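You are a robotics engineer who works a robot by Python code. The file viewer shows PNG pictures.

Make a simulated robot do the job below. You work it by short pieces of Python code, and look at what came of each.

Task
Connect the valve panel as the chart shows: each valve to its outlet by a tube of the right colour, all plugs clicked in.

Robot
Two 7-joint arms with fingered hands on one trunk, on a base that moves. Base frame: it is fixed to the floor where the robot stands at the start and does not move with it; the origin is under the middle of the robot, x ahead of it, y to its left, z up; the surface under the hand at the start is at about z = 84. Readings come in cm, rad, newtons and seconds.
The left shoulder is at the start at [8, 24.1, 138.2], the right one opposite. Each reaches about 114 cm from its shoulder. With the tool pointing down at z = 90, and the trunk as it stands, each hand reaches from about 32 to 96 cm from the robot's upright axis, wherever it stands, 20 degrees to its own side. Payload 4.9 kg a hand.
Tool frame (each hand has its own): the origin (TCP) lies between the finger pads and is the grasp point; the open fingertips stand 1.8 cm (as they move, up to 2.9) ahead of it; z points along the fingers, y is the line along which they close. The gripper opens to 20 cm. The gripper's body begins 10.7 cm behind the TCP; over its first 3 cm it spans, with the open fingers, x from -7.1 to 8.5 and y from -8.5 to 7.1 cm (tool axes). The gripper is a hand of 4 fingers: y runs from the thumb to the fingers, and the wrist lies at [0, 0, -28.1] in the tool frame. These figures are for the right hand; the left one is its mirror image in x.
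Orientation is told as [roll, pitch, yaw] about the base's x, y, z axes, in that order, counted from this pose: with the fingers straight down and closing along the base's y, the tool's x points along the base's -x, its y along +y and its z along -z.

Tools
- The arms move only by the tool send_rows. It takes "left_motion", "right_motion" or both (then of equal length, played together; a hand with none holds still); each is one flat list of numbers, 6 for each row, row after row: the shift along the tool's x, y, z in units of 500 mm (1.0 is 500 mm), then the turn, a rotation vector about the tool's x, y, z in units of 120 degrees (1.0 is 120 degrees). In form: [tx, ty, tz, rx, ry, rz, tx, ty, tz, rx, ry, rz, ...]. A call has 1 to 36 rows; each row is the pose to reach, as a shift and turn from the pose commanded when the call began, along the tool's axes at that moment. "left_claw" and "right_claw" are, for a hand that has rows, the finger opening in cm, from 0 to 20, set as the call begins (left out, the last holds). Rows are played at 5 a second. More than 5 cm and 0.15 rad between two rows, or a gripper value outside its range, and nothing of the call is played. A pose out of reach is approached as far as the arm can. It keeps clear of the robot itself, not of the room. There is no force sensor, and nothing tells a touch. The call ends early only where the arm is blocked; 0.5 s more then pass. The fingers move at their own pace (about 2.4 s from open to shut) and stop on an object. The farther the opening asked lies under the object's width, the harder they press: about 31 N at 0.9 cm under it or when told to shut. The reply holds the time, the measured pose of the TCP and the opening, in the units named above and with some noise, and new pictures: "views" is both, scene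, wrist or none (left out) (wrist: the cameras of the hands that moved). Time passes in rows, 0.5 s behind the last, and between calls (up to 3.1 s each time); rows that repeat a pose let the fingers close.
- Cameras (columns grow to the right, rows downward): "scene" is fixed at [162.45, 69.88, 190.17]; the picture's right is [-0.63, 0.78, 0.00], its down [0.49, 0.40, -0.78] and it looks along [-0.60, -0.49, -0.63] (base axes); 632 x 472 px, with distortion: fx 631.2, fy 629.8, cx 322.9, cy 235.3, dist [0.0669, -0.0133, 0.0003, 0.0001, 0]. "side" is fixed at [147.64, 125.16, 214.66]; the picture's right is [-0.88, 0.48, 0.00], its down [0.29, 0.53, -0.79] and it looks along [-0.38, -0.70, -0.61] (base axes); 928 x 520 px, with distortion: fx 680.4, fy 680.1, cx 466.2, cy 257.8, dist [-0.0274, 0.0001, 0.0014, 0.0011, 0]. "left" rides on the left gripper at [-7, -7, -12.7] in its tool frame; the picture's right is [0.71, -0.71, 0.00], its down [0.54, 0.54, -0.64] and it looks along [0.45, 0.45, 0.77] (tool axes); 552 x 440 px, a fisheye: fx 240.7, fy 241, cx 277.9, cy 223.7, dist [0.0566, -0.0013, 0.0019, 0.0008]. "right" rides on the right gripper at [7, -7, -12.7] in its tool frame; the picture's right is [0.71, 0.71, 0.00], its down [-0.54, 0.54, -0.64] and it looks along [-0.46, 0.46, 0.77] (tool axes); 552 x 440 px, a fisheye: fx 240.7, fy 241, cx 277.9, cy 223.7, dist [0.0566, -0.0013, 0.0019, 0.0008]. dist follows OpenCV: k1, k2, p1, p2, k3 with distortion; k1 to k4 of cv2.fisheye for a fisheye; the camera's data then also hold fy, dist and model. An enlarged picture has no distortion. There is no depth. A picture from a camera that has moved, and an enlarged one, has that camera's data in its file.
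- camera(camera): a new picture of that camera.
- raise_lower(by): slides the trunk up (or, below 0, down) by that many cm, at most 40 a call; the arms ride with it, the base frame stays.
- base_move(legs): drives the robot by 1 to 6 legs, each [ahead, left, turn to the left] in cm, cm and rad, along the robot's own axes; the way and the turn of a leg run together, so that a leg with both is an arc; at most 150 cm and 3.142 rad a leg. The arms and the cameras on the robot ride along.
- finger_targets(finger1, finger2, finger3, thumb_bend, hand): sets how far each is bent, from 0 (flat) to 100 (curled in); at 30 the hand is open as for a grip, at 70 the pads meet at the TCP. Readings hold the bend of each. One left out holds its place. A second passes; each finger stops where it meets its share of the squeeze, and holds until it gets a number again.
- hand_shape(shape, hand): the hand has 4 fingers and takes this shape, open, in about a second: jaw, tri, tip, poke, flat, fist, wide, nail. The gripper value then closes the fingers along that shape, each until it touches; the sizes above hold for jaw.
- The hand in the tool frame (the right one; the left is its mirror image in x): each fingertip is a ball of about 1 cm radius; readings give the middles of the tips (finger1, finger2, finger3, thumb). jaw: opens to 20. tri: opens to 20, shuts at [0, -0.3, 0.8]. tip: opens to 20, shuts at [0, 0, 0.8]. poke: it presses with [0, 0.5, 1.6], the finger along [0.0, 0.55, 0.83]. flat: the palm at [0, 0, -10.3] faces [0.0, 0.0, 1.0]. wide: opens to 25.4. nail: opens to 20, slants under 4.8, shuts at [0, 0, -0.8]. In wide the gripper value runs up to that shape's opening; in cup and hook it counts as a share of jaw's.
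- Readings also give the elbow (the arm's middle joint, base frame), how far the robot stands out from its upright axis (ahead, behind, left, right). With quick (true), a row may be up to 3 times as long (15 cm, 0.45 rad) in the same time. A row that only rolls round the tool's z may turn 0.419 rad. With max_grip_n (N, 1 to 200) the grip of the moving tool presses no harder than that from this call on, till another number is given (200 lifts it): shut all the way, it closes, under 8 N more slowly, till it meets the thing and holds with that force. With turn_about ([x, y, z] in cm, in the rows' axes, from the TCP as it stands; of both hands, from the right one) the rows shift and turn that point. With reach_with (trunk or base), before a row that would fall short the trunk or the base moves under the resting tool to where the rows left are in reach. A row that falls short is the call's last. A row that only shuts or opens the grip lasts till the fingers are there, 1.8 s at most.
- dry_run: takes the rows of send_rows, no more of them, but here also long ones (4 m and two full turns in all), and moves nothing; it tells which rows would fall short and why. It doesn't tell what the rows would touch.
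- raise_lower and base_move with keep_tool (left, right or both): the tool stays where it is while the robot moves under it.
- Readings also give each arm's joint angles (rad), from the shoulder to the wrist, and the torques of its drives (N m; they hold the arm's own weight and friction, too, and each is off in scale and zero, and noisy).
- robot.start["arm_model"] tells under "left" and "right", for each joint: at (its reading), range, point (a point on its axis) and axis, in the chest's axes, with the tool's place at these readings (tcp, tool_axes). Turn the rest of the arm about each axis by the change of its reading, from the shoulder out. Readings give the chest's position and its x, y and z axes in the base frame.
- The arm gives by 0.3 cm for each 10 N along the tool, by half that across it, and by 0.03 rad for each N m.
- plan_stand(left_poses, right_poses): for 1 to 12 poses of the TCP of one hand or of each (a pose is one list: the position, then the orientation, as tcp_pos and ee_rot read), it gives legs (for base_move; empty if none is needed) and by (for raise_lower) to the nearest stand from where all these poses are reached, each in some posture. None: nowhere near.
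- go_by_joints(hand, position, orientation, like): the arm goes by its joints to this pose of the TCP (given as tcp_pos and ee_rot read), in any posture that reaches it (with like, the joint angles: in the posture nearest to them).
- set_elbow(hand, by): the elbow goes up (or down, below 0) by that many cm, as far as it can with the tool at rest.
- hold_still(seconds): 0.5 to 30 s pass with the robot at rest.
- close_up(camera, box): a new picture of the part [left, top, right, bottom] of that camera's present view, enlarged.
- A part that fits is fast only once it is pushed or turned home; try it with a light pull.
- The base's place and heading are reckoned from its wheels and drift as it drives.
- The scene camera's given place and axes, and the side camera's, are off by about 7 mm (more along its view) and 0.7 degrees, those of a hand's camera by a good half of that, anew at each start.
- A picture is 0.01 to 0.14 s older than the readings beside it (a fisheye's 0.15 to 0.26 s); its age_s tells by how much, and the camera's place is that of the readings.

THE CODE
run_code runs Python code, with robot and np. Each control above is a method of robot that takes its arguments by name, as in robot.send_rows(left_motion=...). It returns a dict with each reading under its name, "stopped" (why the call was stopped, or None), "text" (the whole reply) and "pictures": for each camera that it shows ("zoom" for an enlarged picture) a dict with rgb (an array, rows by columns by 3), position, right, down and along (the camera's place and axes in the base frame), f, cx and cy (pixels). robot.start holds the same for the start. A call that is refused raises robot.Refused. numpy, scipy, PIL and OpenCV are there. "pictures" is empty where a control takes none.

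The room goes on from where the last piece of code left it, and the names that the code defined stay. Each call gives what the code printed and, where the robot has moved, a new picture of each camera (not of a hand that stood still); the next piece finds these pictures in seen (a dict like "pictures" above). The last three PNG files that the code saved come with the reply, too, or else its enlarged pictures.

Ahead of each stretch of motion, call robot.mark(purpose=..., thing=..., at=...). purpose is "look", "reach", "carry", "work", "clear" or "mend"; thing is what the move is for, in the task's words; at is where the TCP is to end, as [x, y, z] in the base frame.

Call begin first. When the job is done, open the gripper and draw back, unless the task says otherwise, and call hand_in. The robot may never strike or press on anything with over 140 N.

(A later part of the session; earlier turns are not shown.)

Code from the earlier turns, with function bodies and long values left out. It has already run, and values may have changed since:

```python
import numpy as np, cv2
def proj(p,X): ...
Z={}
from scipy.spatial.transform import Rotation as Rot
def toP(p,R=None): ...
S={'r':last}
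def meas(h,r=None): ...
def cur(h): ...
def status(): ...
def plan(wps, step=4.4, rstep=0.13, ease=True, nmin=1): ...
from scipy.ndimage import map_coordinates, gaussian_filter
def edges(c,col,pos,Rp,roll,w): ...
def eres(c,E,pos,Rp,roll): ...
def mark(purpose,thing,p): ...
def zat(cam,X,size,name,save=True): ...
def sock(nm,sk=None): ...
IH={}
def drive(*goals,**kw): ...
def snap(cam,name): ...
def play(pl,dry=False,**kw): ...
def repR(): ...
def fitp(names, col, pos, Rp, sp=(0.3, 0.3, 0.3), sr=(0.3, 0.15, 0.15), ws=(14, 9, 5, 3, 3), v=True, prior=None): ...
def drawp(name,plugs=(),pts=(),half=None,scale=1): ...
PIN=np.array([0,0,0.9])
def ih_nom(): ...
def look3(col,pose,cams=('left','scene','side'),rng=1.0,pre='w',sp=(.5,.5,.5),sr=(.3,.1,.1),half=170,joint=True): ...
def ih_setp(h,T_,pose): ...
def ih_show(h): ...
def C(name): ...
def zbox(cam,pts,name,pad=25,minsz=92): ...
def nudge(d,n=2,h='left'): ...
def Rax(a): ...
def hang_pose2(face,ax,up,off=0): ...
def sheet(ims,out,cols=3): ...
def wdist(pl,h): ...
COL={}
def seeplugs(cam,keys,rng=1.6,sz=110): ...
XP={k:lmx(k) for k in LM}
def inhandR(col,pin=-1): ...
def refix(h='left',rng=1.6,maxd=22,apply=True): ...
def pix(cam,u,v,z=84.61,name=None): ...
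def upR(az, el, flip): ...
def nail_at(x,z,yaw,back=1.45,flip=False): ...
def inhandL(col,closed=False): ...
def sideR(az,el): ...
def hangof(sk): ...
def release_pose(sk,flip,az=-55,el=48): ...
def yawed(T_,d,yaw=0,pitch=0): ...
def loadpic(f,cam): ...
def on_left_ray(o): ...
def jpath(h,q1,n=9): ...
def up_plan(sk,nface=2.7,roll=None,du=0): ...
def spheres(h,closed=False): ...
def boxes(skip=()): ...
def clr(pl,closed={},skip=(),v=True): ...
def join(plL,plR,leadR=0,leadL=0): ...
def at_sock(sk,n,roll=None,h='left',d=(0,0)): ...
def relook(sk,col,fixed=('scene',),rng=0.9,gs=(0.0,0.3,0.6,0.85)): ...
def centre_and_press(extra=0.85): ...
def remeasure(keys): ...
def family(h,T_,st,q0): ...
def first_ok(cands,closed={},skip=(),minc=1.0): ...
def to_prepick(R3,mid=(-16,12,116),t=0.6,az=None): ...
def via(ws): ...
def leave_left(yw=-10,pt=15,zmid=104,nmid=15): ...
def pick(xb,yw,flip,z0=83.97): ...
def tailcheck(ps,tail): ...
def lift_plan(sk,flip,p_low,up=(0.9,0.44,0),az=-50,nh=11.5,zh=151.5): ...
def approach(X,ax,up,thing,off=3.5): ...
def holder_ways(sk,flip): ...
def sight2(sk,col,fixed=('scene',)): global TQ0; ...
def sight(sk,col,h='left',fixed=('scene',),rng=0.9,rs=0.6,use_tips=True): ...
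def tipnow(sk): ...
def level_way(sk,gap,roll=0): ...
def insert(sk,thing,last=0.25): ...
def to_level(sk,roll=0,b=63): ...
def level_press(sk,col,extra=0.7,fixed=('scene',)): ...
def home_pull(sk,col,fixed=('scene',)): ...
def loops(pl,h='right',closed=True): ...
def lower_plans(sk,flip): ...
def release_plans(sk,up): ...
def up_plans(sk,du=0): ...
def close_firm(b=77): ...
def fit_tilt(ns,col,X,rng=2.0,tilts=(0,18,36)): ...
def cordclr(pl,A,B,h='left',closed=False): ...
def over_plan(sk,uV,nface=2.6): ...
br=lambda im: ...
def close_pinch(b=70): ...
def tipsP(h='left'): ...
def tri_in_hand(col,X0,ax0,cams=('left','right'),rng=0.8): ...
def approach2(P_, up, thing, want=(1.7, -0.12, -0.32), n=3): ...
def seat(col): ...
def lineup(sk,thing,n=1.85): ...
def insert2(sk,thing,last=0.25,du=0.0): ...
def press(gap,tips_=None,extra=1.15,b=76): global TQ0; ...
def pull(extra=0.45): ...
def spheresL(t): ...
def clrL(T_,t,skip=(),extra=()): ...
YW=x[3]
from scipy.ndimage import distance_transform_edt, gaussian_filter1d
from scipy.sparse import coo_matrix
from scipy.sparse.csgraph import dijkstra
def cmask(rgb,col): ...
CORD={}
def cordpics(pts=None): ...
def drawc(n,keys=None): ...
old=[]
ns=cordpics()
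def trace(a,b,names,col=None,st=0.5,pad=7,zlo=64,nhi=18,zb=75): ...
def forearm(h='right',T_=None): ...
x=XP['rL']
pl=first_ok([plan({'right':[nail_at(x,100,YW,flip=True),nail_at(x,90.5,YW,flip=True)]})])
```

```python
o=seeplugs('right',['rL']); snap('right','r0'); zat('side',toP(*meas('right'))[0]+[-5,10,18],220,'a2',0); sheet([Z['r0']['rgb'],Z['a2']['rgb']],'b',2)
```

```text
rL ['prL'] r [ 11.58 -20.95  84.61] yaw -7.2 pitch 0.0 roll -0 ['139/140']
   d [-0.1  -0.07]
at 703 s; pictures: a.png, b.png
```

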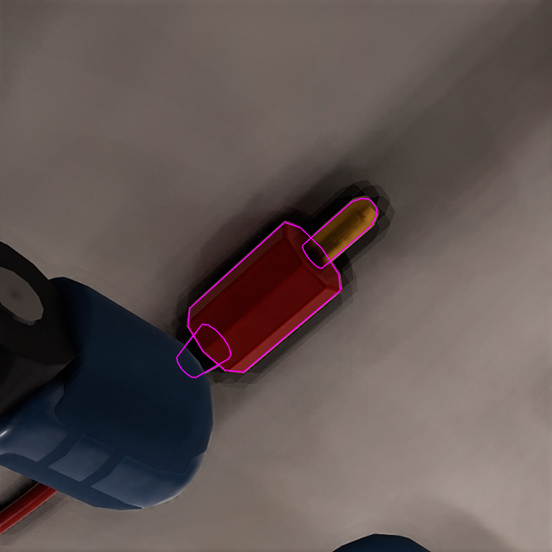

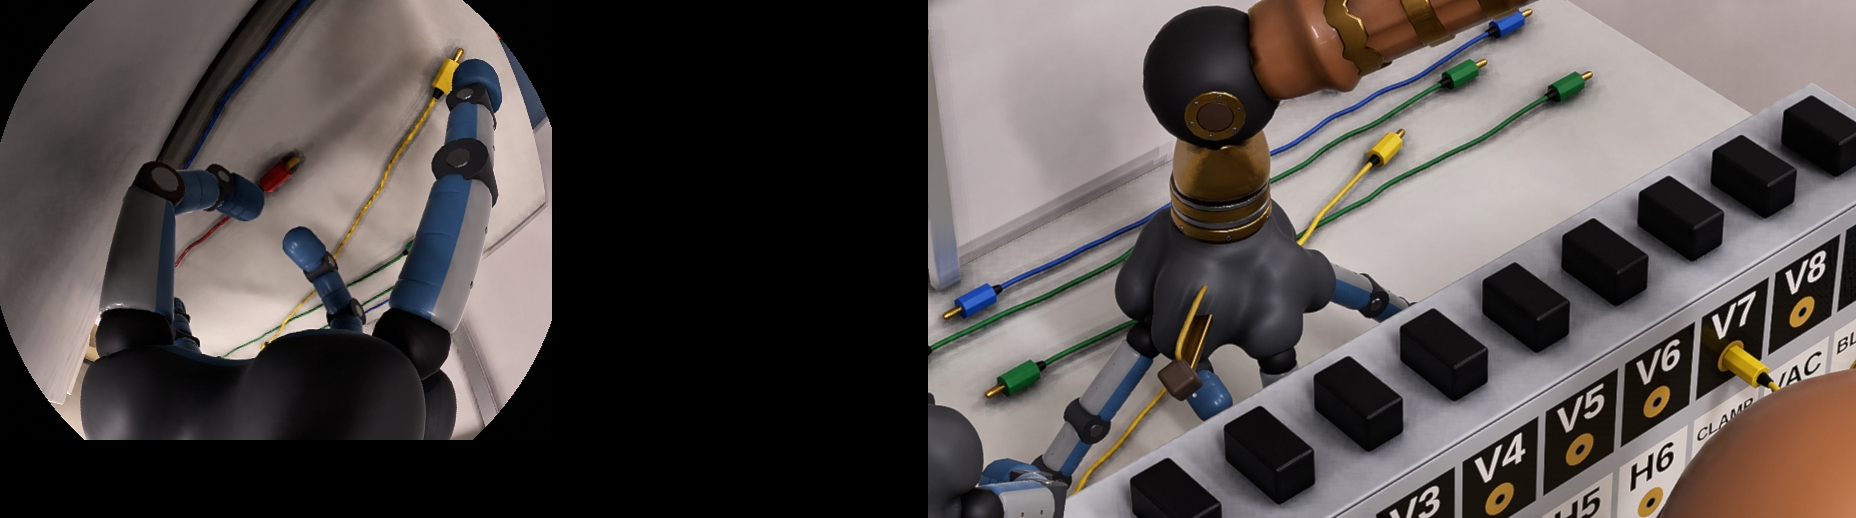

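```python
xb=o['rL']; YW=xb[3]; print(pick(xb,YW,True))
```

```text
tcp [ 10.02 -20.93  84.19] err [-0.08 -0.14  0.22] tips z [85.5  85.   85.44 84.96] [-0.15  2.31 -0.81  0.03 -2.52 -0.76] open 2.74 tq [-1.53 36.66 10.34 -1.71  0.04  0.24  0.05]
miss [-0.11 -0.16  0.22]
tcp [ 10.02 -20.98  84.17] err [-0.08 -0.19  0.2 ] tips z [85.48 84.96 85.42 84.95] [ 0.11  1.6  -0.79 -0.04 -1.62 -0.78] open 1.29 tq [-0.98 36.57  9.88 -1.98 -0.02  0.09  0.06]
tcp [ 10.26 -20.68  87.17] err [0.16 0.12 0.  ] tips z [86.85 88.05 86.99 88.09] [-0.08  1.52 -0.88  0.01 -1.51 -0.92] open 1.32 tq [-1.61 37.65 11.91 -2.65  0.03  0.05  0.  ]
True
at 707 s; pictures: scene, right, side
```

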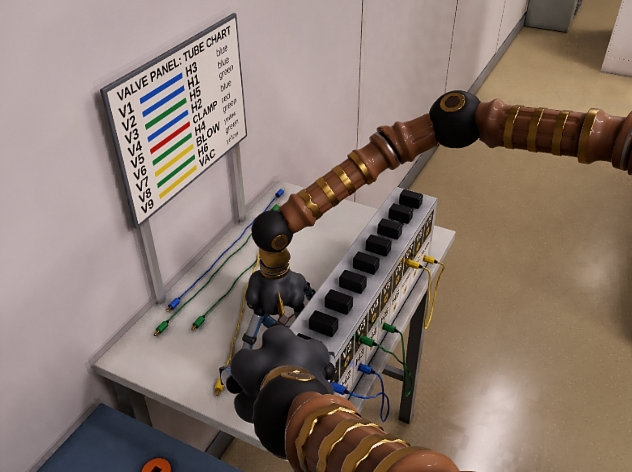

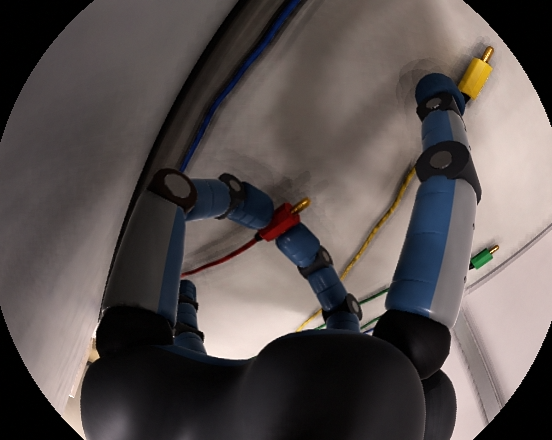

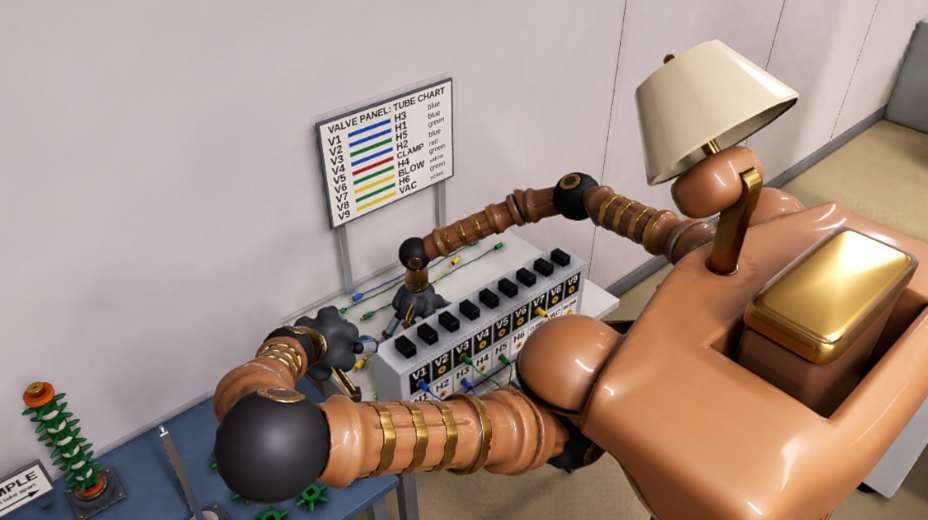

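```python
im=inhandR('r',pin=1); sheet([br(im)],'a',1)
```

```text
plug centre in tool [ 0.19 -0.01 -0.81] axis [0.99 0.01 0.12] open 1.32 tips [-0.08  1.52 -0.88  0.01 -1.51 -0.92]
at 707 s; pictures: a.png
```

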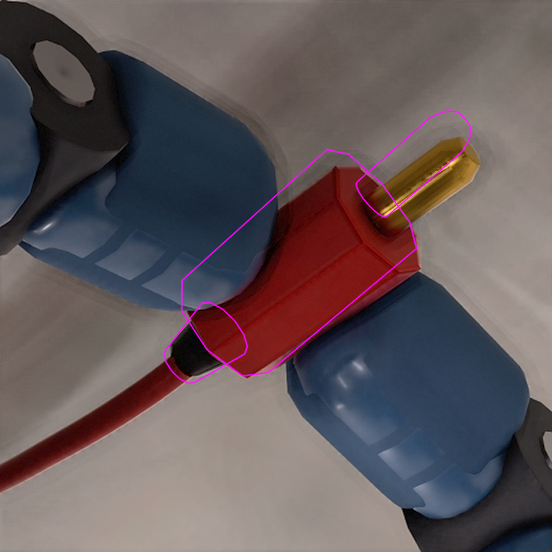

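```python
W=[(np.array([10.2,-25.5,99.]),upR(-13,82,True)),(np.array([9.5,-32,114.]),upR(-38,54,True)),(np.array([8,-34,124.]),upR(-55,33,True))]
pl=plan({'right':W},step=3.6,rstep=0.12); pl2=dict(pl,left=[cur('left')]*len(pl['right'])); clr(pl2,{'right':True})
pl=first_ok([pl],{'right':True})
if pl: mark('carry','red tube',W[-1][0]); play(pl,right_claw=0,max_grip_n=12); repR(); status()
```

```text
right panel 2.5 (row 0, at [  7.   -7.  -12.7]); blocks 4.1 (row 0, at [  7.   -7.  -12.7]); table 4.7 (row 0, at [-12.6   0.   -1. ])
left blocks 16.2 (row 0, at [-4.   0.   0.9]); panel 17.7 (row 0, at [-4.   0.   0.9]); V1 24.3 (row 0, at [-4.   0.   0.9])
hands 28.7 (row 2)
rows 15 every row is in reach
right panel 2.5 (row 0, at [  7.   -7.  -12.7]); blocks 4.1 (row 0, at [  7.   -7.  -12.7]); table 4.7 (row 0, at [-12.6   0.   -1. ])
candidate 0
tcp [  8.07 -34.33 124.14] err [ 0.07 -0.33  0.14] tips z [133.53 124.59 114.07 124.63] [-0.03  1.48 -0.87 -0.01 -1.43 -0.9 ] open 1.28 tq [-1.12 32.88 16.18 -4.24 -0.64  1.36  0.12]
t 710.2 base [11.35 58.11] -89.6 chest z 138.1
left tcp [ 41.74  -0.98 120.85] err [-0.23  0.03 -0.13] [-0.05 -0.03  0.  ] elbow [ 74.22  44.99 160.27] q [ 1.52  2.12 -1.9   2.26 -0.17  0.31  1.8 ] bend [62.0, 100.0, 62.0, 92.0]
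right tcp [  8.07 -34.33 124.14] err [ 0.07 -0.33  0.14] [ 0.24 -0.06  0.05] elbow [-35.55  13.21 148.18] q [ 0.65  1.82 -1.79  1.63  1.17 -0.45  2.34] bend [26.0, 74.0, 26.0, 63.0]
at 710 s; pictures: scene, right, side
```

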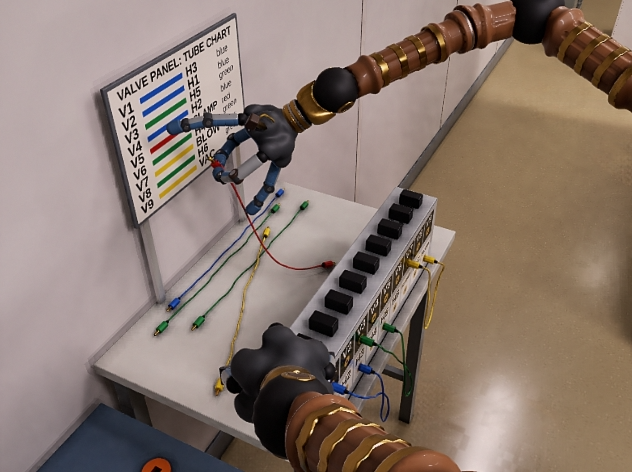

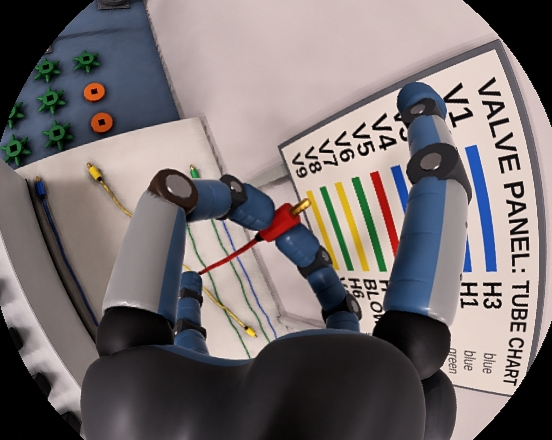

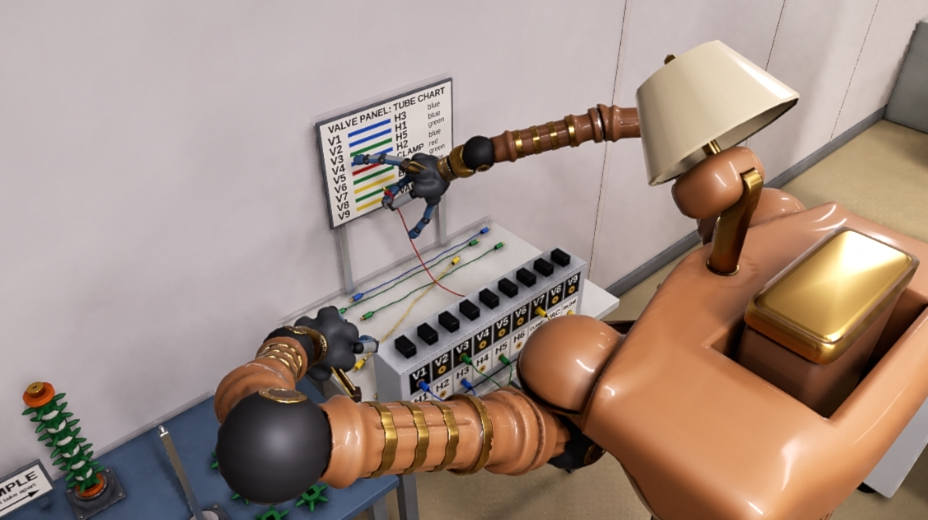

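```python
print(pix('scene',331,265))
mark('carry','red tube',[-25,-21,124]); drive([-22,71,np.radians(-90)]); status(); repR()
```

```text
[-17.18 -21.51  84.61]
t 713.3 base [-22.29  71.45] -90.4 chest z 138.22
left tcp [  6.83  11.6  120.92] err [0. 0. 0.] [0. 0. 0.] elbow [ 40.2   56.91 160.43] q [ 1.52  2.12 -1.9   2.26 -0.17  0.31  1.8 ] bend [62.0, 100.0, 62.0, 93.0]
right tcp [-27.33 -21.19 124.14] err [0. 0. 0.] [0. 0. 0.] elbow [-70.18  26.63 148.26] q [ 0.66  1.82 -1.79  1.63  1.17 -0.45  2.34] bend [26.0, 74.0, 26.0, 63.0]
tcp [-27.33 -21.19 124.14] err [0. 0. 0.] tips z [133.53 124.59 114.07 124.63] [-0.03  1.48 -0.87 -0.01 -1.43 -0.9 ] open 1.28 tq [-2.31 32.96 15.62 -4.39 -0.5   1.5   0.03]
at 713 s; pictures: scene, right, left, side
```

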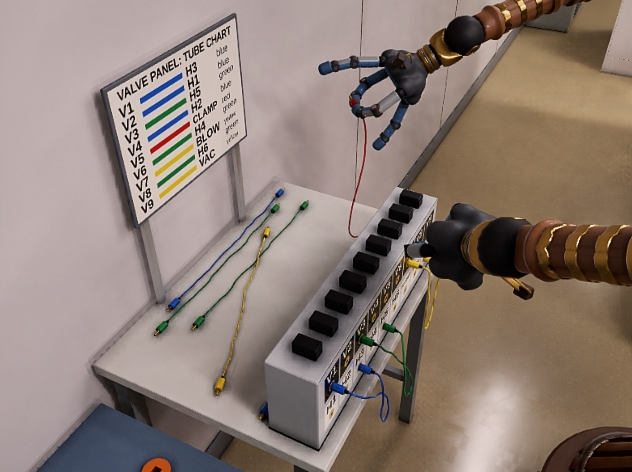

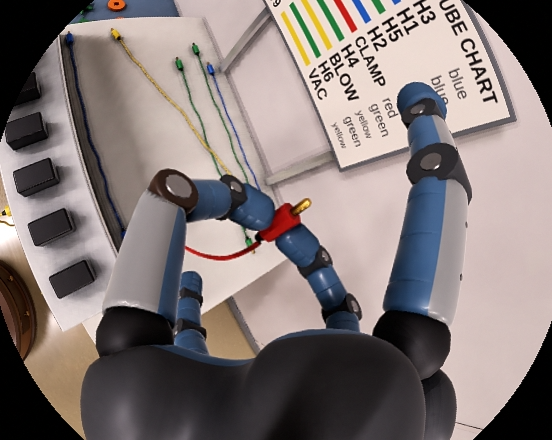

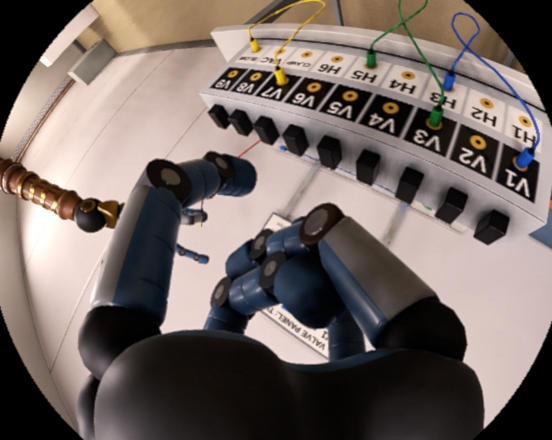

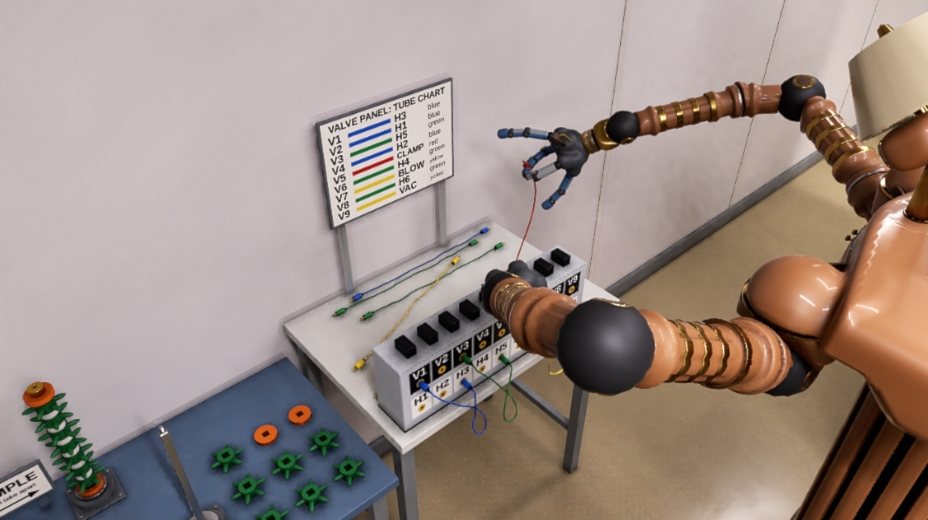

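```python
im=refix(); ns=cordpics(); trace('V3','H5',ns); trace('V1','H3',ns)
zat('right',np.array([-20,-19,84.6]),150,'a3',0); zat('scene',np.array([-22,-19,88.]),110,'a1',0); zat('left',np.array([-22,-19,100.]),150,'a4',0)
sheet([drawc(n) for n in ns[:3]]+[Z['a3']['rgb'],Z['a1']['rgb'],Z['a4']['rgb']],'a',3)
```

```text
left [('V2', 57), ('V4', 55), ('V5', 43), ('V6', 39)] shift [-0.2  -0.03 -0.16] rot [-0.02  0.01 -0.04] res 0.3
true - reckoned [-0.09 -0.07  0.  ]
V3 len 44.6 bad 0.00 
 [[13.0, 4.0, 97.5], [11.6, 5.4, 95.5], [9.3, 5.7, 92.5], [7.3, 6.0, 89.5], [5.4, 6.4, 86.5], [5.0, 7.4, 83.0], [5.5, 7.7, 80.0], [5.4, 8.0, 77.0], [3.0, 8.5, 75.3], [1.5, 8.0, 77.0], [2.1, 7.2, 80.0], [3.1, 6.6, 83.0], [2.8, 6.0, 86.0], [0.3, 4.0, 88.9]]
V1 len 43.6 bad 0.03 
 [[25.5, 4.0, 97.2], [23.3, 5.9, 95.0], [21.2, 5.3, 92.0], [18.3, 5.5, 89.3], [15.5, 6.0, 87.0], [13.6, 5.7, 84.5], [11.7, 6.0, 81.5], [11.2, 6.6, 78.5], [12.2, 6.7, 75.7], [14.1, 6.7, 77.0], [14.8, 6.2, 80.0], [14.3, 6.2, 83.0], [13.8, 5.7, 86.0], [12.8, 4.0, 88.7]]
at 713 s; pictures: a.png
```

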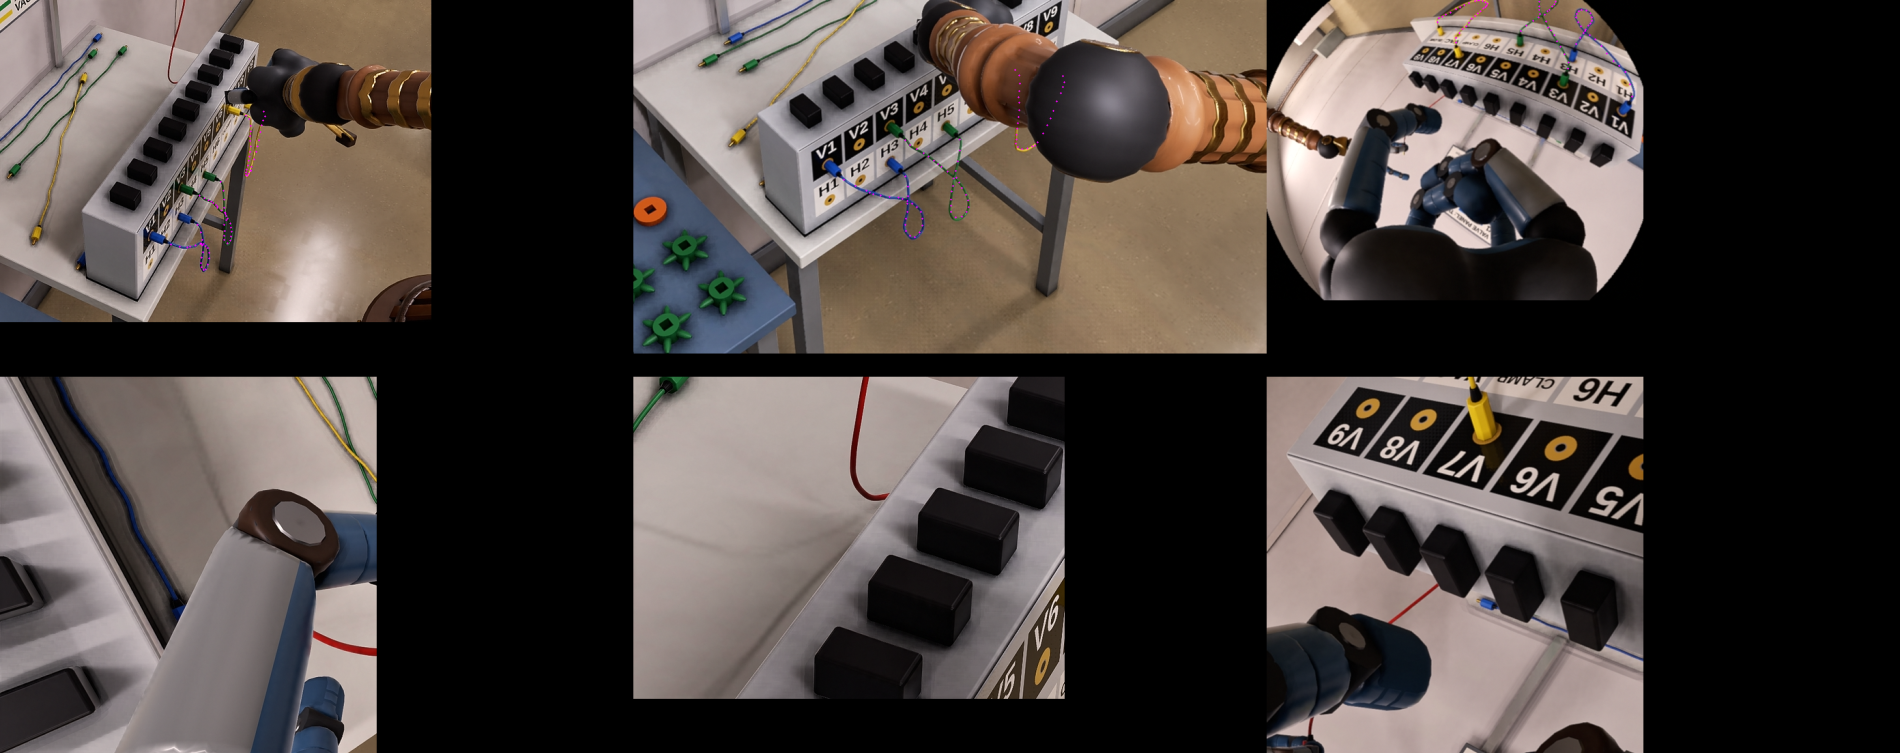

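```python
UPH=np.array([0.9,0.44,0])
pl,HG=lift_plan('H7',True,(-25,-23.5),UPH,zh=149.5); pl=first_ok([pl],{'right':True})
if pl:
    print(wdist(pl,'left').min(),wdist(pl,'right').min()); mark('carry','red tube',pl['right'][-1][0]); play(pl); status(); repR()
```

```text
panel clearance of the hanging plug 7.0 hang [-13.32  13.08  97.98]
rows 30 every row is in reach
right blocks 8.6 (row 0, at [-12.6   0.   -1. ]); panel 10.6 (row 0, at [-12.6   0.   -1. ]); chart 21.4 (row 4, at [12.6  0.  -1. ])
left panel 9.8 (row 26, at [ 6.   0.  -1.2]); blocks 10.4 (row 25, at [ 6.   0.  -1.2]); V7 11.1 (row 29, at [4.  0.  0.9])
hands 26.1 (row 27)
candidate 0
43.0 40.0
t 720.4 base [-22.38  71.38] -90.4 chest z 138.07
left tcp [ -5.25  16.73 100.35] err [ 0.25 -0.17  0.06] [ 0.11  0.3  -0.11] elbow [ 41.15  43.21 145.01] q [ 1.18  1.79 -2.29  2.29 -0.37 -0.02  1.62] bend [62.0, 100.0, 62.0, 93.0]
right tcp [-11.93  11.57 149.49] err [ 0.06  0.07 -0.01] [-0.06 -0.28  0.12] elbow [-66.54  22.79 140.49] q [ 0.53  1.58 -1.02  2.38  0.79 -1.36  2.7 ] bend [26.0, 74.0, 26.0, 63.0]
tcp [-11.93  11.57 149.49] err [ 0.06  0.07 -0.01] tips z [160.58 149.68 138.11 149.71] [-0.03  1.48 -0.87 -0.01 -1.43 -0.9 ] open 1.28 tq [-2.06 24.78 12.44 -4.98 -1.81  1.04  0.12]
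at 721 s; pictures: scene, right, left, side
```

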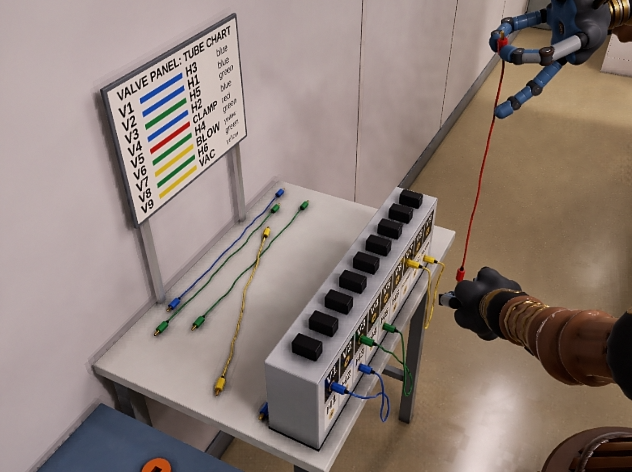

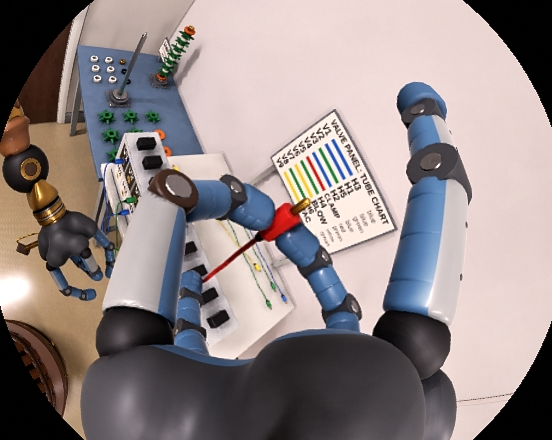

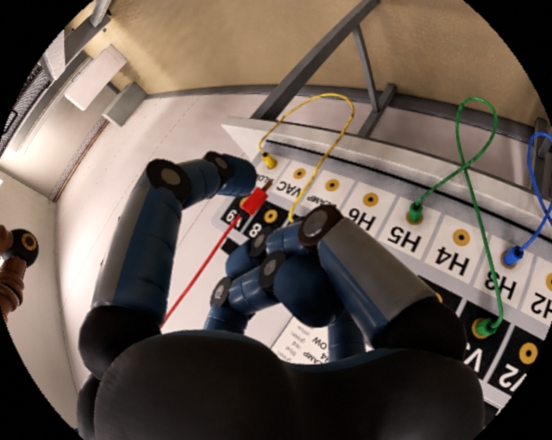

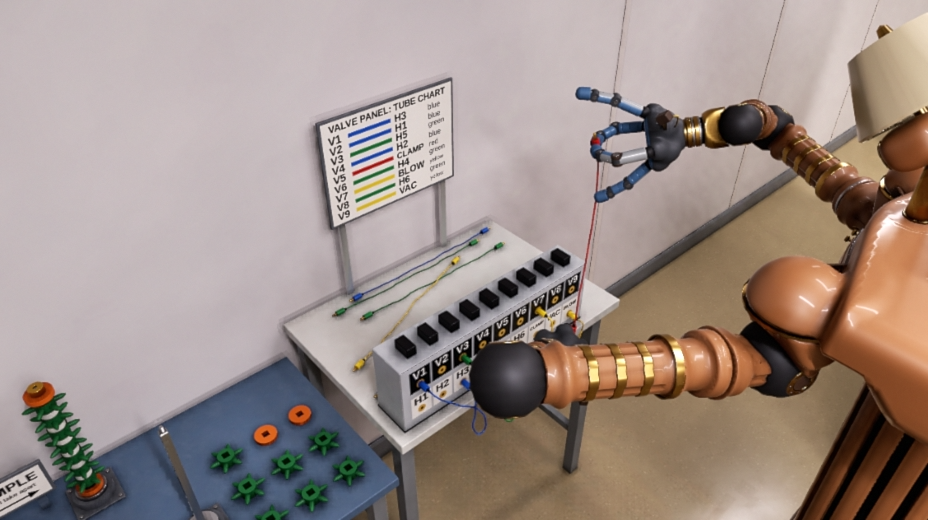

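```python
im=refix(); o=look3('r',(HG,Rax([0,0,-1])),cams=('left','scene'),rng=3); X=on_left_ray(o); ax=o['wleft'][1][:,0]; print(X)
def hang_fit(col,X,ax,cams=('left','scene'),rng=0.6):
    o=look3(col,(np.array(X,float),Rax(ax)),cams=cams,rng=rng); X_=on_left_ray(o); ns=['w'+c for c in cams]; res=[]
    for ro in (0,15,30):
        R0_=Rax(o['wleft'][1][:,0])@Rot.from_euler('x',np.radians(ro)).as_matrix()
        p,R_=fitp(ns,col,X_,R0_,sp=(.2,.2,.2),sr=(.3,.1,.1),ws=(6,4,3),v=False)
        res.append((sum((np.abs(eres(C(n),edges(C(n),col,p,R_,0,3)[0],p,R_,0))<1.3).sum() for n in ns),p,R_))
    res.sort(key=lambda b:-b[0]); _,p,R_=res[0]; c=C('wleft')['position']; d=o['wleft'][0]-c; d/=np.linalg.norm(d); X_=c+d*((o['X']-c)@d)
    az=np.degrees(np.arctan2(R_[1,1],R_[0,1]))%45; print('axis',R_[:,0],'flat normals at az %.0f +45k'%az,[r[0] for r in res])
    T_=toP(*meas('left'))
    for nm,x in (('left only',o['wleft'][0]),('tri',X_)): ih_setp('left',T_,(x,R_)); print(nm,end=' '); ih_show('left')
    sheet([br(drawp(n,[(p,R_)],half=236 if n in('wleft','wright') else 170)) for n in ns],'a',3)
    return X_,R_,az
X,RP,az=hang_fit('r',X,ax)
```

```text
left [('H4', 60), ('H6', 60), ('H7', 59), ('V8', 54), ('H8', 55)] shift [-0.21  0.02  0.06] rot [-0.03 -0.01 -0.02] res 0.3
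true - reckoned [-0.22 -0.11 -0.09]
['wleft'] [-13.65  12.22  97.83] axis [ 0.03 -0.02 -1.  ] d [ 0.06  0.58 -0.61] [ 0.4  1.4 -1.6] ['66/146']
['wscene'] [-13.51  12.31  98.27] axis [ 0.01 -0.03 -1.  ] d [ 0.02  0.04 -0.05] [ 3.   1.9 -0.6] ['96/106']
tri [-13.82  12.18  97.87] [0.11 0.11]
[-13.76  12.13  97.8 ]
['wleft'] [-14.01  11.88  97.71] axis [ 0.06  0.01 -1.  ] d [ 0.05  0.29 -0.22] [-1.5 -1.7 -2. ] ['73/141']
['wscene'] [-13.91  12.23  97.9 ] axis [ 0.02 -0.03 -1.  ] d [-0.01  0.06  0.  ] [4.  0.4 0.2] ['96/106']
tri [-13.82  12.18  97.85] [0.11 0.11]
axis [ 0.06 -0.02 -1.  ] flat normals at az 8 +45k [np.int64(102), np.int64(98), np.int64(90)]
left only left face from pinch (ax,left,up) [ 2.11 -0.54 -9.06] axis left/up deg [-2.5  2.9]
tri left face from pinch (ax,left,up) [ 2.03 -0.43 -8.71] axis left/up deg [-2.5  2.9]
at 723 s; pictures: a.png
```

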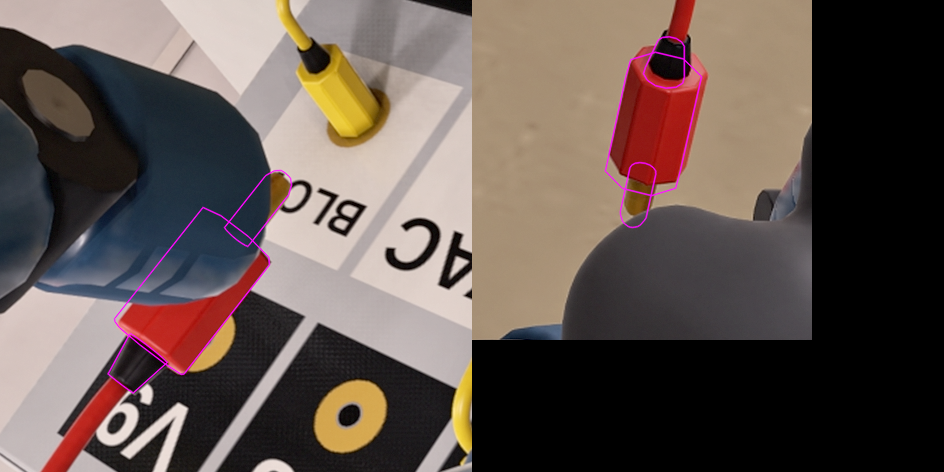

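```python
X=np.array([-13.82,12.18,97.85]); ax=np.array([0.025,-0.025,-1]); UPH=np.array([np.cos(np.radians(18)),np.sin(np.radians(18)),0])
Th=hang_pose2(X,ax,UPH,2.5); pl=first_ok([plan({'left':[Th]},step=2.6)])
if pl: mark('reach','red tube',hang_pose2(X,ax,UPH,0)[0]); play(pl); status()
```

```text
rows 4 every row is in reach
left V7 4.9 (row 3, at [4.  0.  0.9]); panel 6.0 (row 3, at [ 7.3  0.  -4.5]); blocks 7.5 (row 3, at [ 7.3  0.  -4.5])
candidate 0
t 724.0 base [-22.59  71.27] -90.4 chest z 138.07
left tcp [-10.64  13.14 100.36] err [ 0.19 -0.09  0.14] [0.28 0.15 0.03] elbow [ 36.82  36.46 145.23] q [ 1.01  1.8  -2.26  2.18 -0.34  0.04  1.61] bend [62.0, 100.0, 62.0, 93.0]
right tcp [-12.18  11.56 149.57] err [0.03 0.17 0.07] [-0.15 -0.26 -0.04] elbow [-66.62  22.91 140.69] q [ 0.53  1.58 -1.02  2.39  0.79 -1.36  2.7 ] bend [26.0, 74.0, 26.0, 63.0]
at 724 s; pictures: scene, left, side
```

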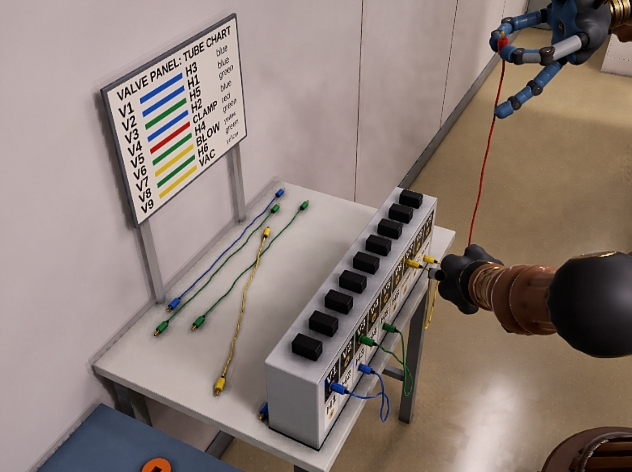

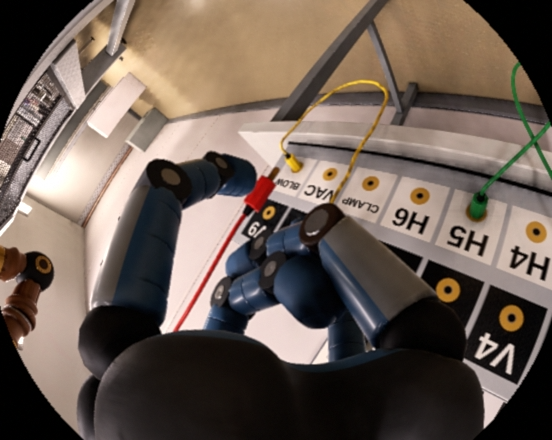

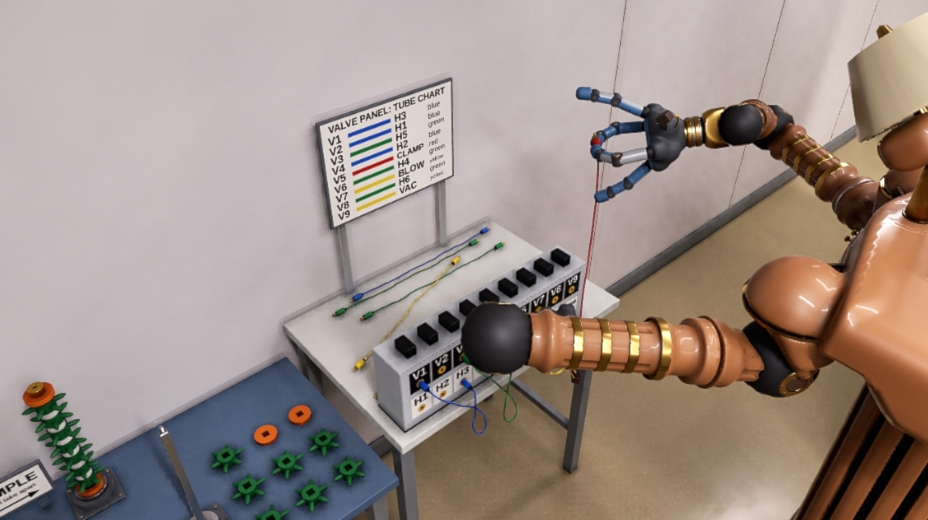

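```python
X,RP,az=hang_fit('r',X,ax)
```

```text
['wleft'] [-14.25  12.05  97.86] axis [ 0.01 -0.03 -1.  ] d [ 0.03  0.34 -0.22] [3.5 0.2 1.1] ['150/181']
['wscene'] [-13.72  12.07  97.76] axis [ 0.02 -0.02 -1.  ] d [-0.    0.02  0.07] [-0.1 -0.2  0. ] ['4/105']
tri [-13.86  12.17  97.85] [0.18 0.18]
axis [ 0.01 -0.03 -1.  ] flat normals at az 38 +45k [np.int64(141), np.int64(127), np.int64(127)]
left only left face from pinch (ax,left,up) [ 1.87  0.14 -3.1 ] axis left/up deg [-0.5 -0.9]
tri left face from pinch (ax,left,up) [ 1.78  0.26 -2.77] axis left/up deg [-0.5 -0.9]
at 724 s; pictures: a.png
```

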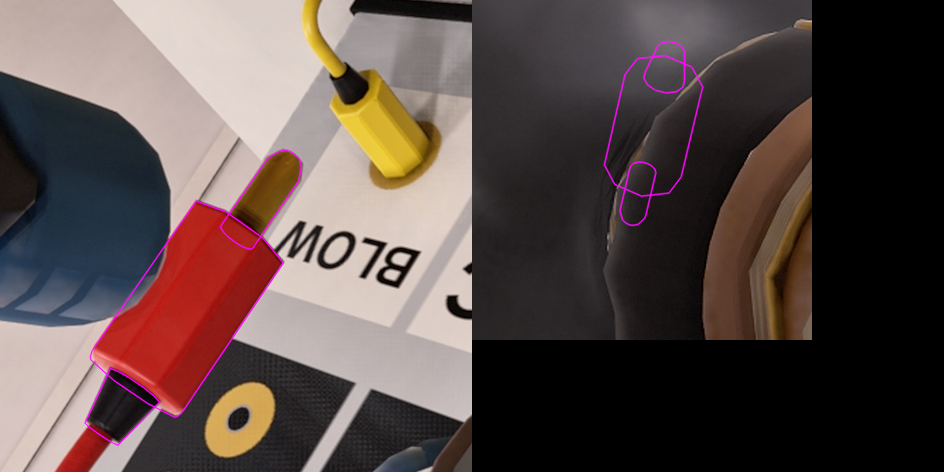

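```python
UPH=np.array([np.cos(np.radians(39)),np.sin(np.radians(39)),0]); print(X)
approach2((X,RP),UPH,'red tube',want=(1.62,0.08,0.03))
```

```text
[-13.97  12.26  97.95]
rows 5 every row is in reach
left V7 4.7 (row 4, at [4.  0.  0.9]); panel 6.5 (row 0, at [ 7.3  0.  -4.5]); blocks 8.0 (row 0, at [ 7.3  0.  -4.5])
candidate 0
t 725.4 base [-22.59  71.27] -90.4 chest z 138.07
left tcp [-13.62  12.72 100.17] err [-0.01 -0.06  0.18] [-0.1   0.26  0.19] elbow [ 34.53  33.17 144.54] q [ 0.91  1.78 -2.32  2.35 -0.22 -0.52  1.73] bend [62.0, 100.0, 62.0, 93.0]
right tcp [-12.23  11.52 149.56] err [-0.02  0.13  0.06] [-0.06 -0.28 -0.1 ] elbow [-66.8   22.97 140.59] q [ 0.53  1.58 -1.02  2.39  0.79 -1.36  2.7 ] bend [26.0, 74.0, 26.0, 63.0]
at 726 s; pictures: scene, left, side
```

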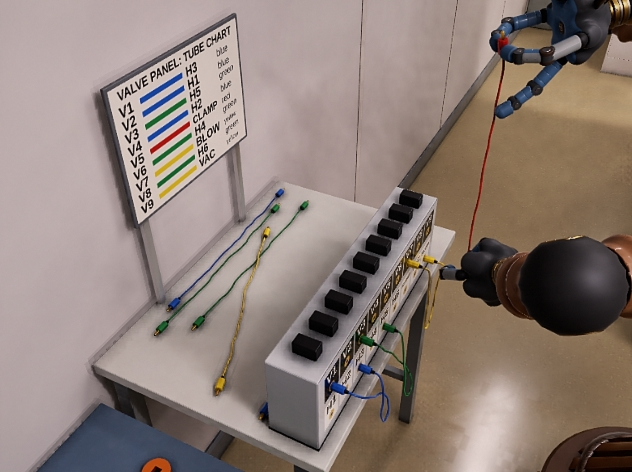

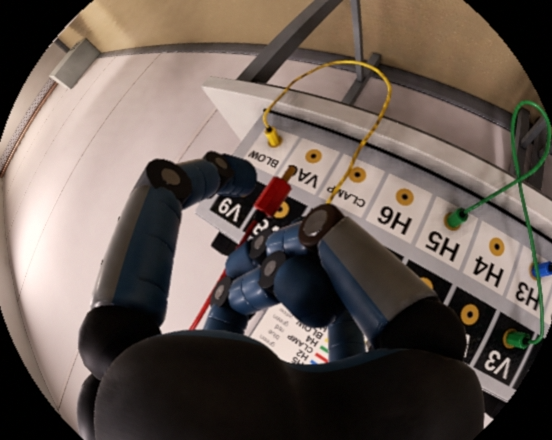

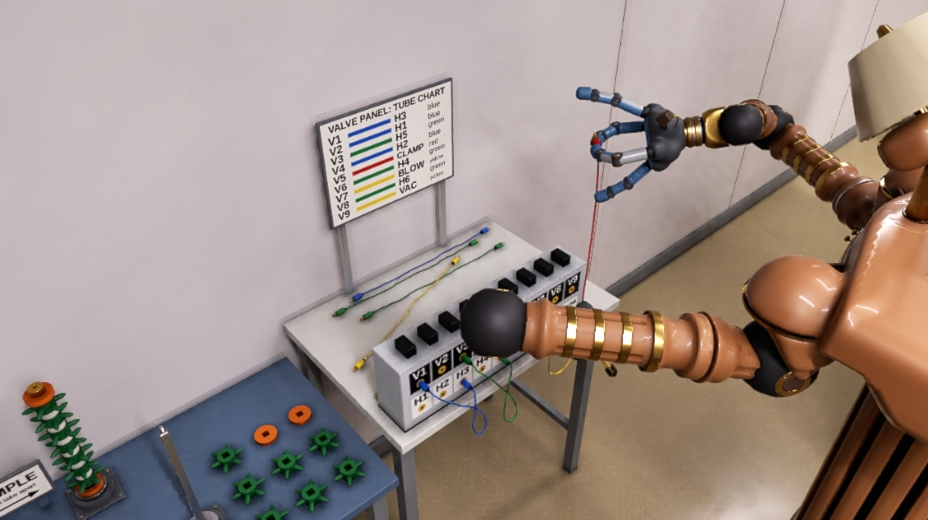

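```python
def check_open(col,X,ax,cams=('left','scene')):
    o=look3(col,(np.array(X,float),Rax(ax)),cams=cams,rng=0.5); T_=toP(*meas('left')); best=[]
    for ro in (0,15,30):
        R0_=Rax(o['wleft'][1][:,0])@Rot.from_euler('x',np.radians(ro)).as_matrix()
        p,R_=fitp(['wleft'],col,o['wleft'][0],R0_,sp=(.3,.3,.3),sr=(.3,.08,.08),ws=(6,4,3),v=False); best.append(((np.abs(eres(C('wleft'),edges(C('wleft'),col,p,R_,0,3)[0],p,R_,0))<1.3).sum(),p,R_))
    _,p,R_=max(best,key=lambda b:b[0]); c=C('wleft')['position']; d=(p-c)/np.linalg.norm(p-c); n0=ih_nom()
    for nm,x in (('left only',p),('prior',c+d*((np.array(X)-c)@d)))+((('tri',c+d*((o['X']-c)@d)),) if 'X' in o else ()): ih_setp('left',T_,(x,R_)); print(nm,end=' '); ih_show('left')
    print('flats off by %.0f'%((np.degrees(np.arctan2(*(n0['R'].T@IH['left']['R'][:,1])[[2,1]]))+22.5)%45-22.5),[b[0] for b in best]); return p,R_
PP=check_open('r',X,RP[:,0],cams=('left','scene','side'))
```

```text
['wleft'] [-14.65  11.96  97.62] axis [ 0.04  0.02 -1.  ] d [ 0.1   0.26 -0.58] [ 5.1 -2.9 -1.3] ['185/203']
['wscene'] [-14.24  12.35  98.24] axis [ 0.01 -0.03 -1.  ] d [0.   0.01 0.03] [-0.1  0.1 -0. ] ['4/106']
['wside'] [-14.06  12.83  97.67] axis [ 0.01 -0.01 -1.  ] d [-0.09  0.11  0.02] [ 3.  -1.3 -0. ] ['25/93']
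tri [-14.4   12.48  97.72] [0.05 0.34 0.37]
left only left face from pinch (ax,left,up) [ 2.01  0.14 -0.55] axis left/up deg [1.6 3.3]
prior left face from pinch (ax,left,up) [1.82 0.39 0.04] axis left/up deg [1.6 3.3]
tri left face from pinch (ax,left,up) [ 1.84  0.37 -0.02] axis left/up deg [1.6 3.3]
flats off by -1 [np.int64(191), np.int64(189), np.int64(144)]
at 726 s; pictures: a.png
```

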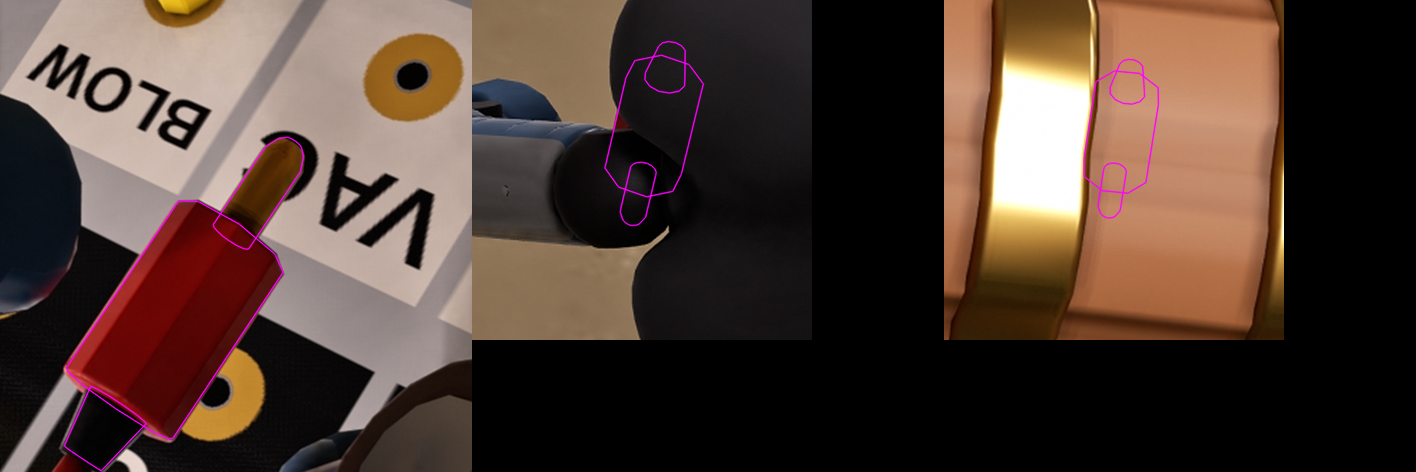

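```python
def centre_open(PP,up,want=(1.7,-0.04,-0.3),gain=1.1):
    T_=toP(*meas('left')); n0=ih_nom(); d=n0['R'].T@(T_[1].T@(PP[0]-T_[0])-PIN)-np.array(want); mv=T_[1]@n0['R']@d*gain; print('move',mv)
    if np.abs(d).max()>0.12: nudge(mv,1)
centre_open(PP,UPH); status()
```

```text
move [-0.34 -0.03 -0.34]
t 726.2 base [-22.59  71.27] -90.4 chest z 138.02
left tcp [-14.01  12.61  99.68] err [-0.05 -0.14  0.03] [-0.1   0.26  0.13] elbow [ 33.94  32.9  144.12] q [ 0.9   1.77 -2.32  2.35 -0.21 -0.52  1.72] bend [62.0, 100.0, 62.0, 93.0]
right tcp [-12.22  11.31 149.46] err [-0.02 -0.09 -0.04] [-0.06 -0.28 -0.1 ] elbow [-66.8   22.97 140.59] q [ 0.53  1.58 -1.02  2.39  0.79 -1.36  2.7 ] bend [26.0, 74.0, 26.0, 63.0]
at 726 s; pictures: scene, left, side
```

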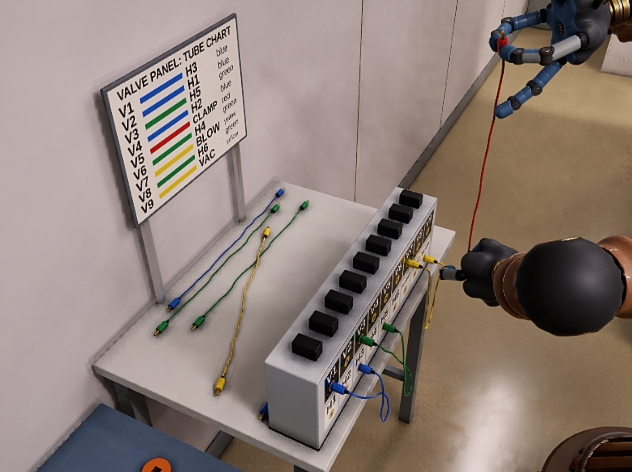

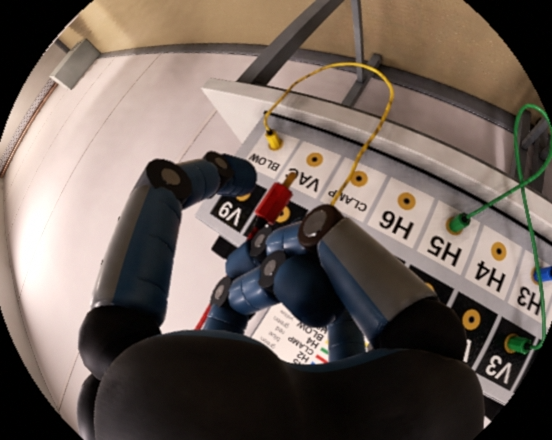

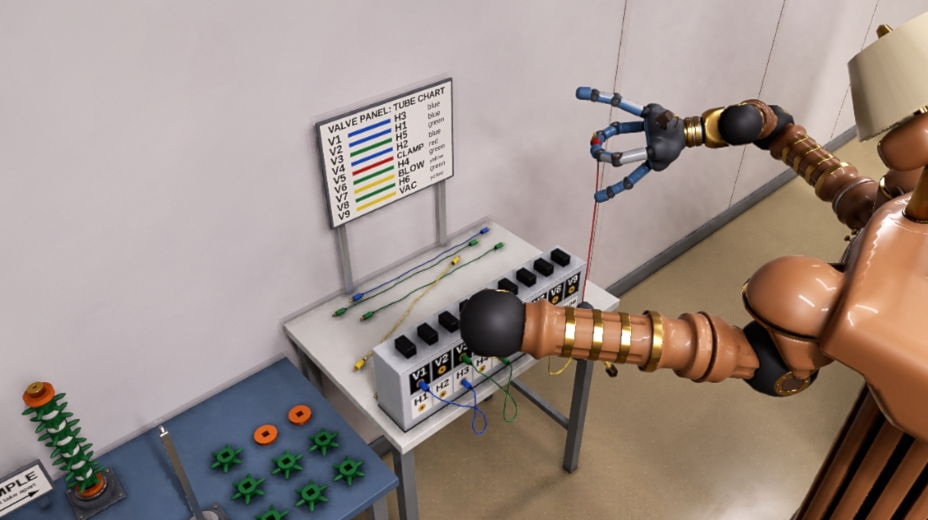

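```python
PP=check_open('r',X,PP[1][:,0],cams=('left',))
```

```text
['wleft'] [-14.56  12.12  97.89] axis [ 0.02 -0.03 -1.  ] d [ 0.03  0.13 -0.36] [-6.1  3.   1.4] ['187/210']
left only left face from pinch (ax,left,up) [ 1.25  0.   -0.05] axis left/up deg [0.2 0.2]
prior left face from pinch (ax,left,up) [1.13 0.18 0.34] axis left/up deg [0.2 0.2]
flats off by 8 [np.int64(189), np.int64(192), np.int64(185)]
at 726 s; pictures: a.png
```

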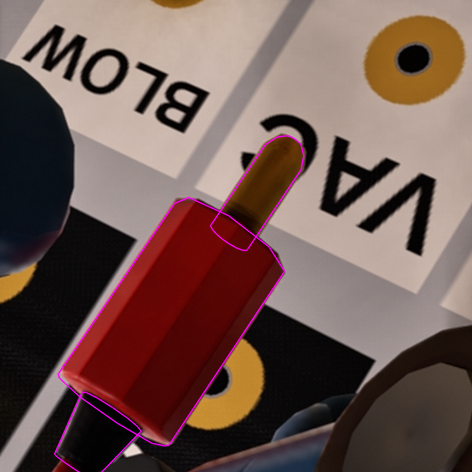

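```python
for i in range(2): PP=check_open('r',PP[0],PP[1][:,0],cams=('left',)); print(Z['wleft'].get('age_s'))
print(S['r']['time_s'] if 'time_s' in S['r'] else '')
```

```text
['wleft'] [-14.7   11.83  97.79] axis [ 0.03 -0.01 -1.  ] d [ 0.08  0.11 -0.25] [ 4.  -1.5 -0.8] ['194/209']
left only left face from pinch (ax,left,up) [ 1.36 -0.11 -0.33] axis left/up deg [0.9 2. ]
prior left face from pinch (ax,left,up) [ 1.28  0.01 -0.05] axis left/up deg [0.9 2. ]
flats off by -2 [np.int64(192), np.int64(188), np.int64(189)]
0.166
['wleft'] [-14.71  11.81  97.78] axis [ 0.03 -0.   -1.  ] d [-0.02 -0.02 -0.01] [ 4.2 -0.  -0. ] ['189/207']
left only left face from pinch (ax,left,up) [ 1.36 -0.11 -0.33] axis left/up deg [0.9 2.1]
prior left face from pinch (ax,left,up) [ 1.36 -0.11 -0.33] axis left/up deg [0.9 2.1]
flats off by -2 [np.int64(190), np.int64(187), np.int64(189)]
0.166
726.2
at 726 s; pictures: a.png
```

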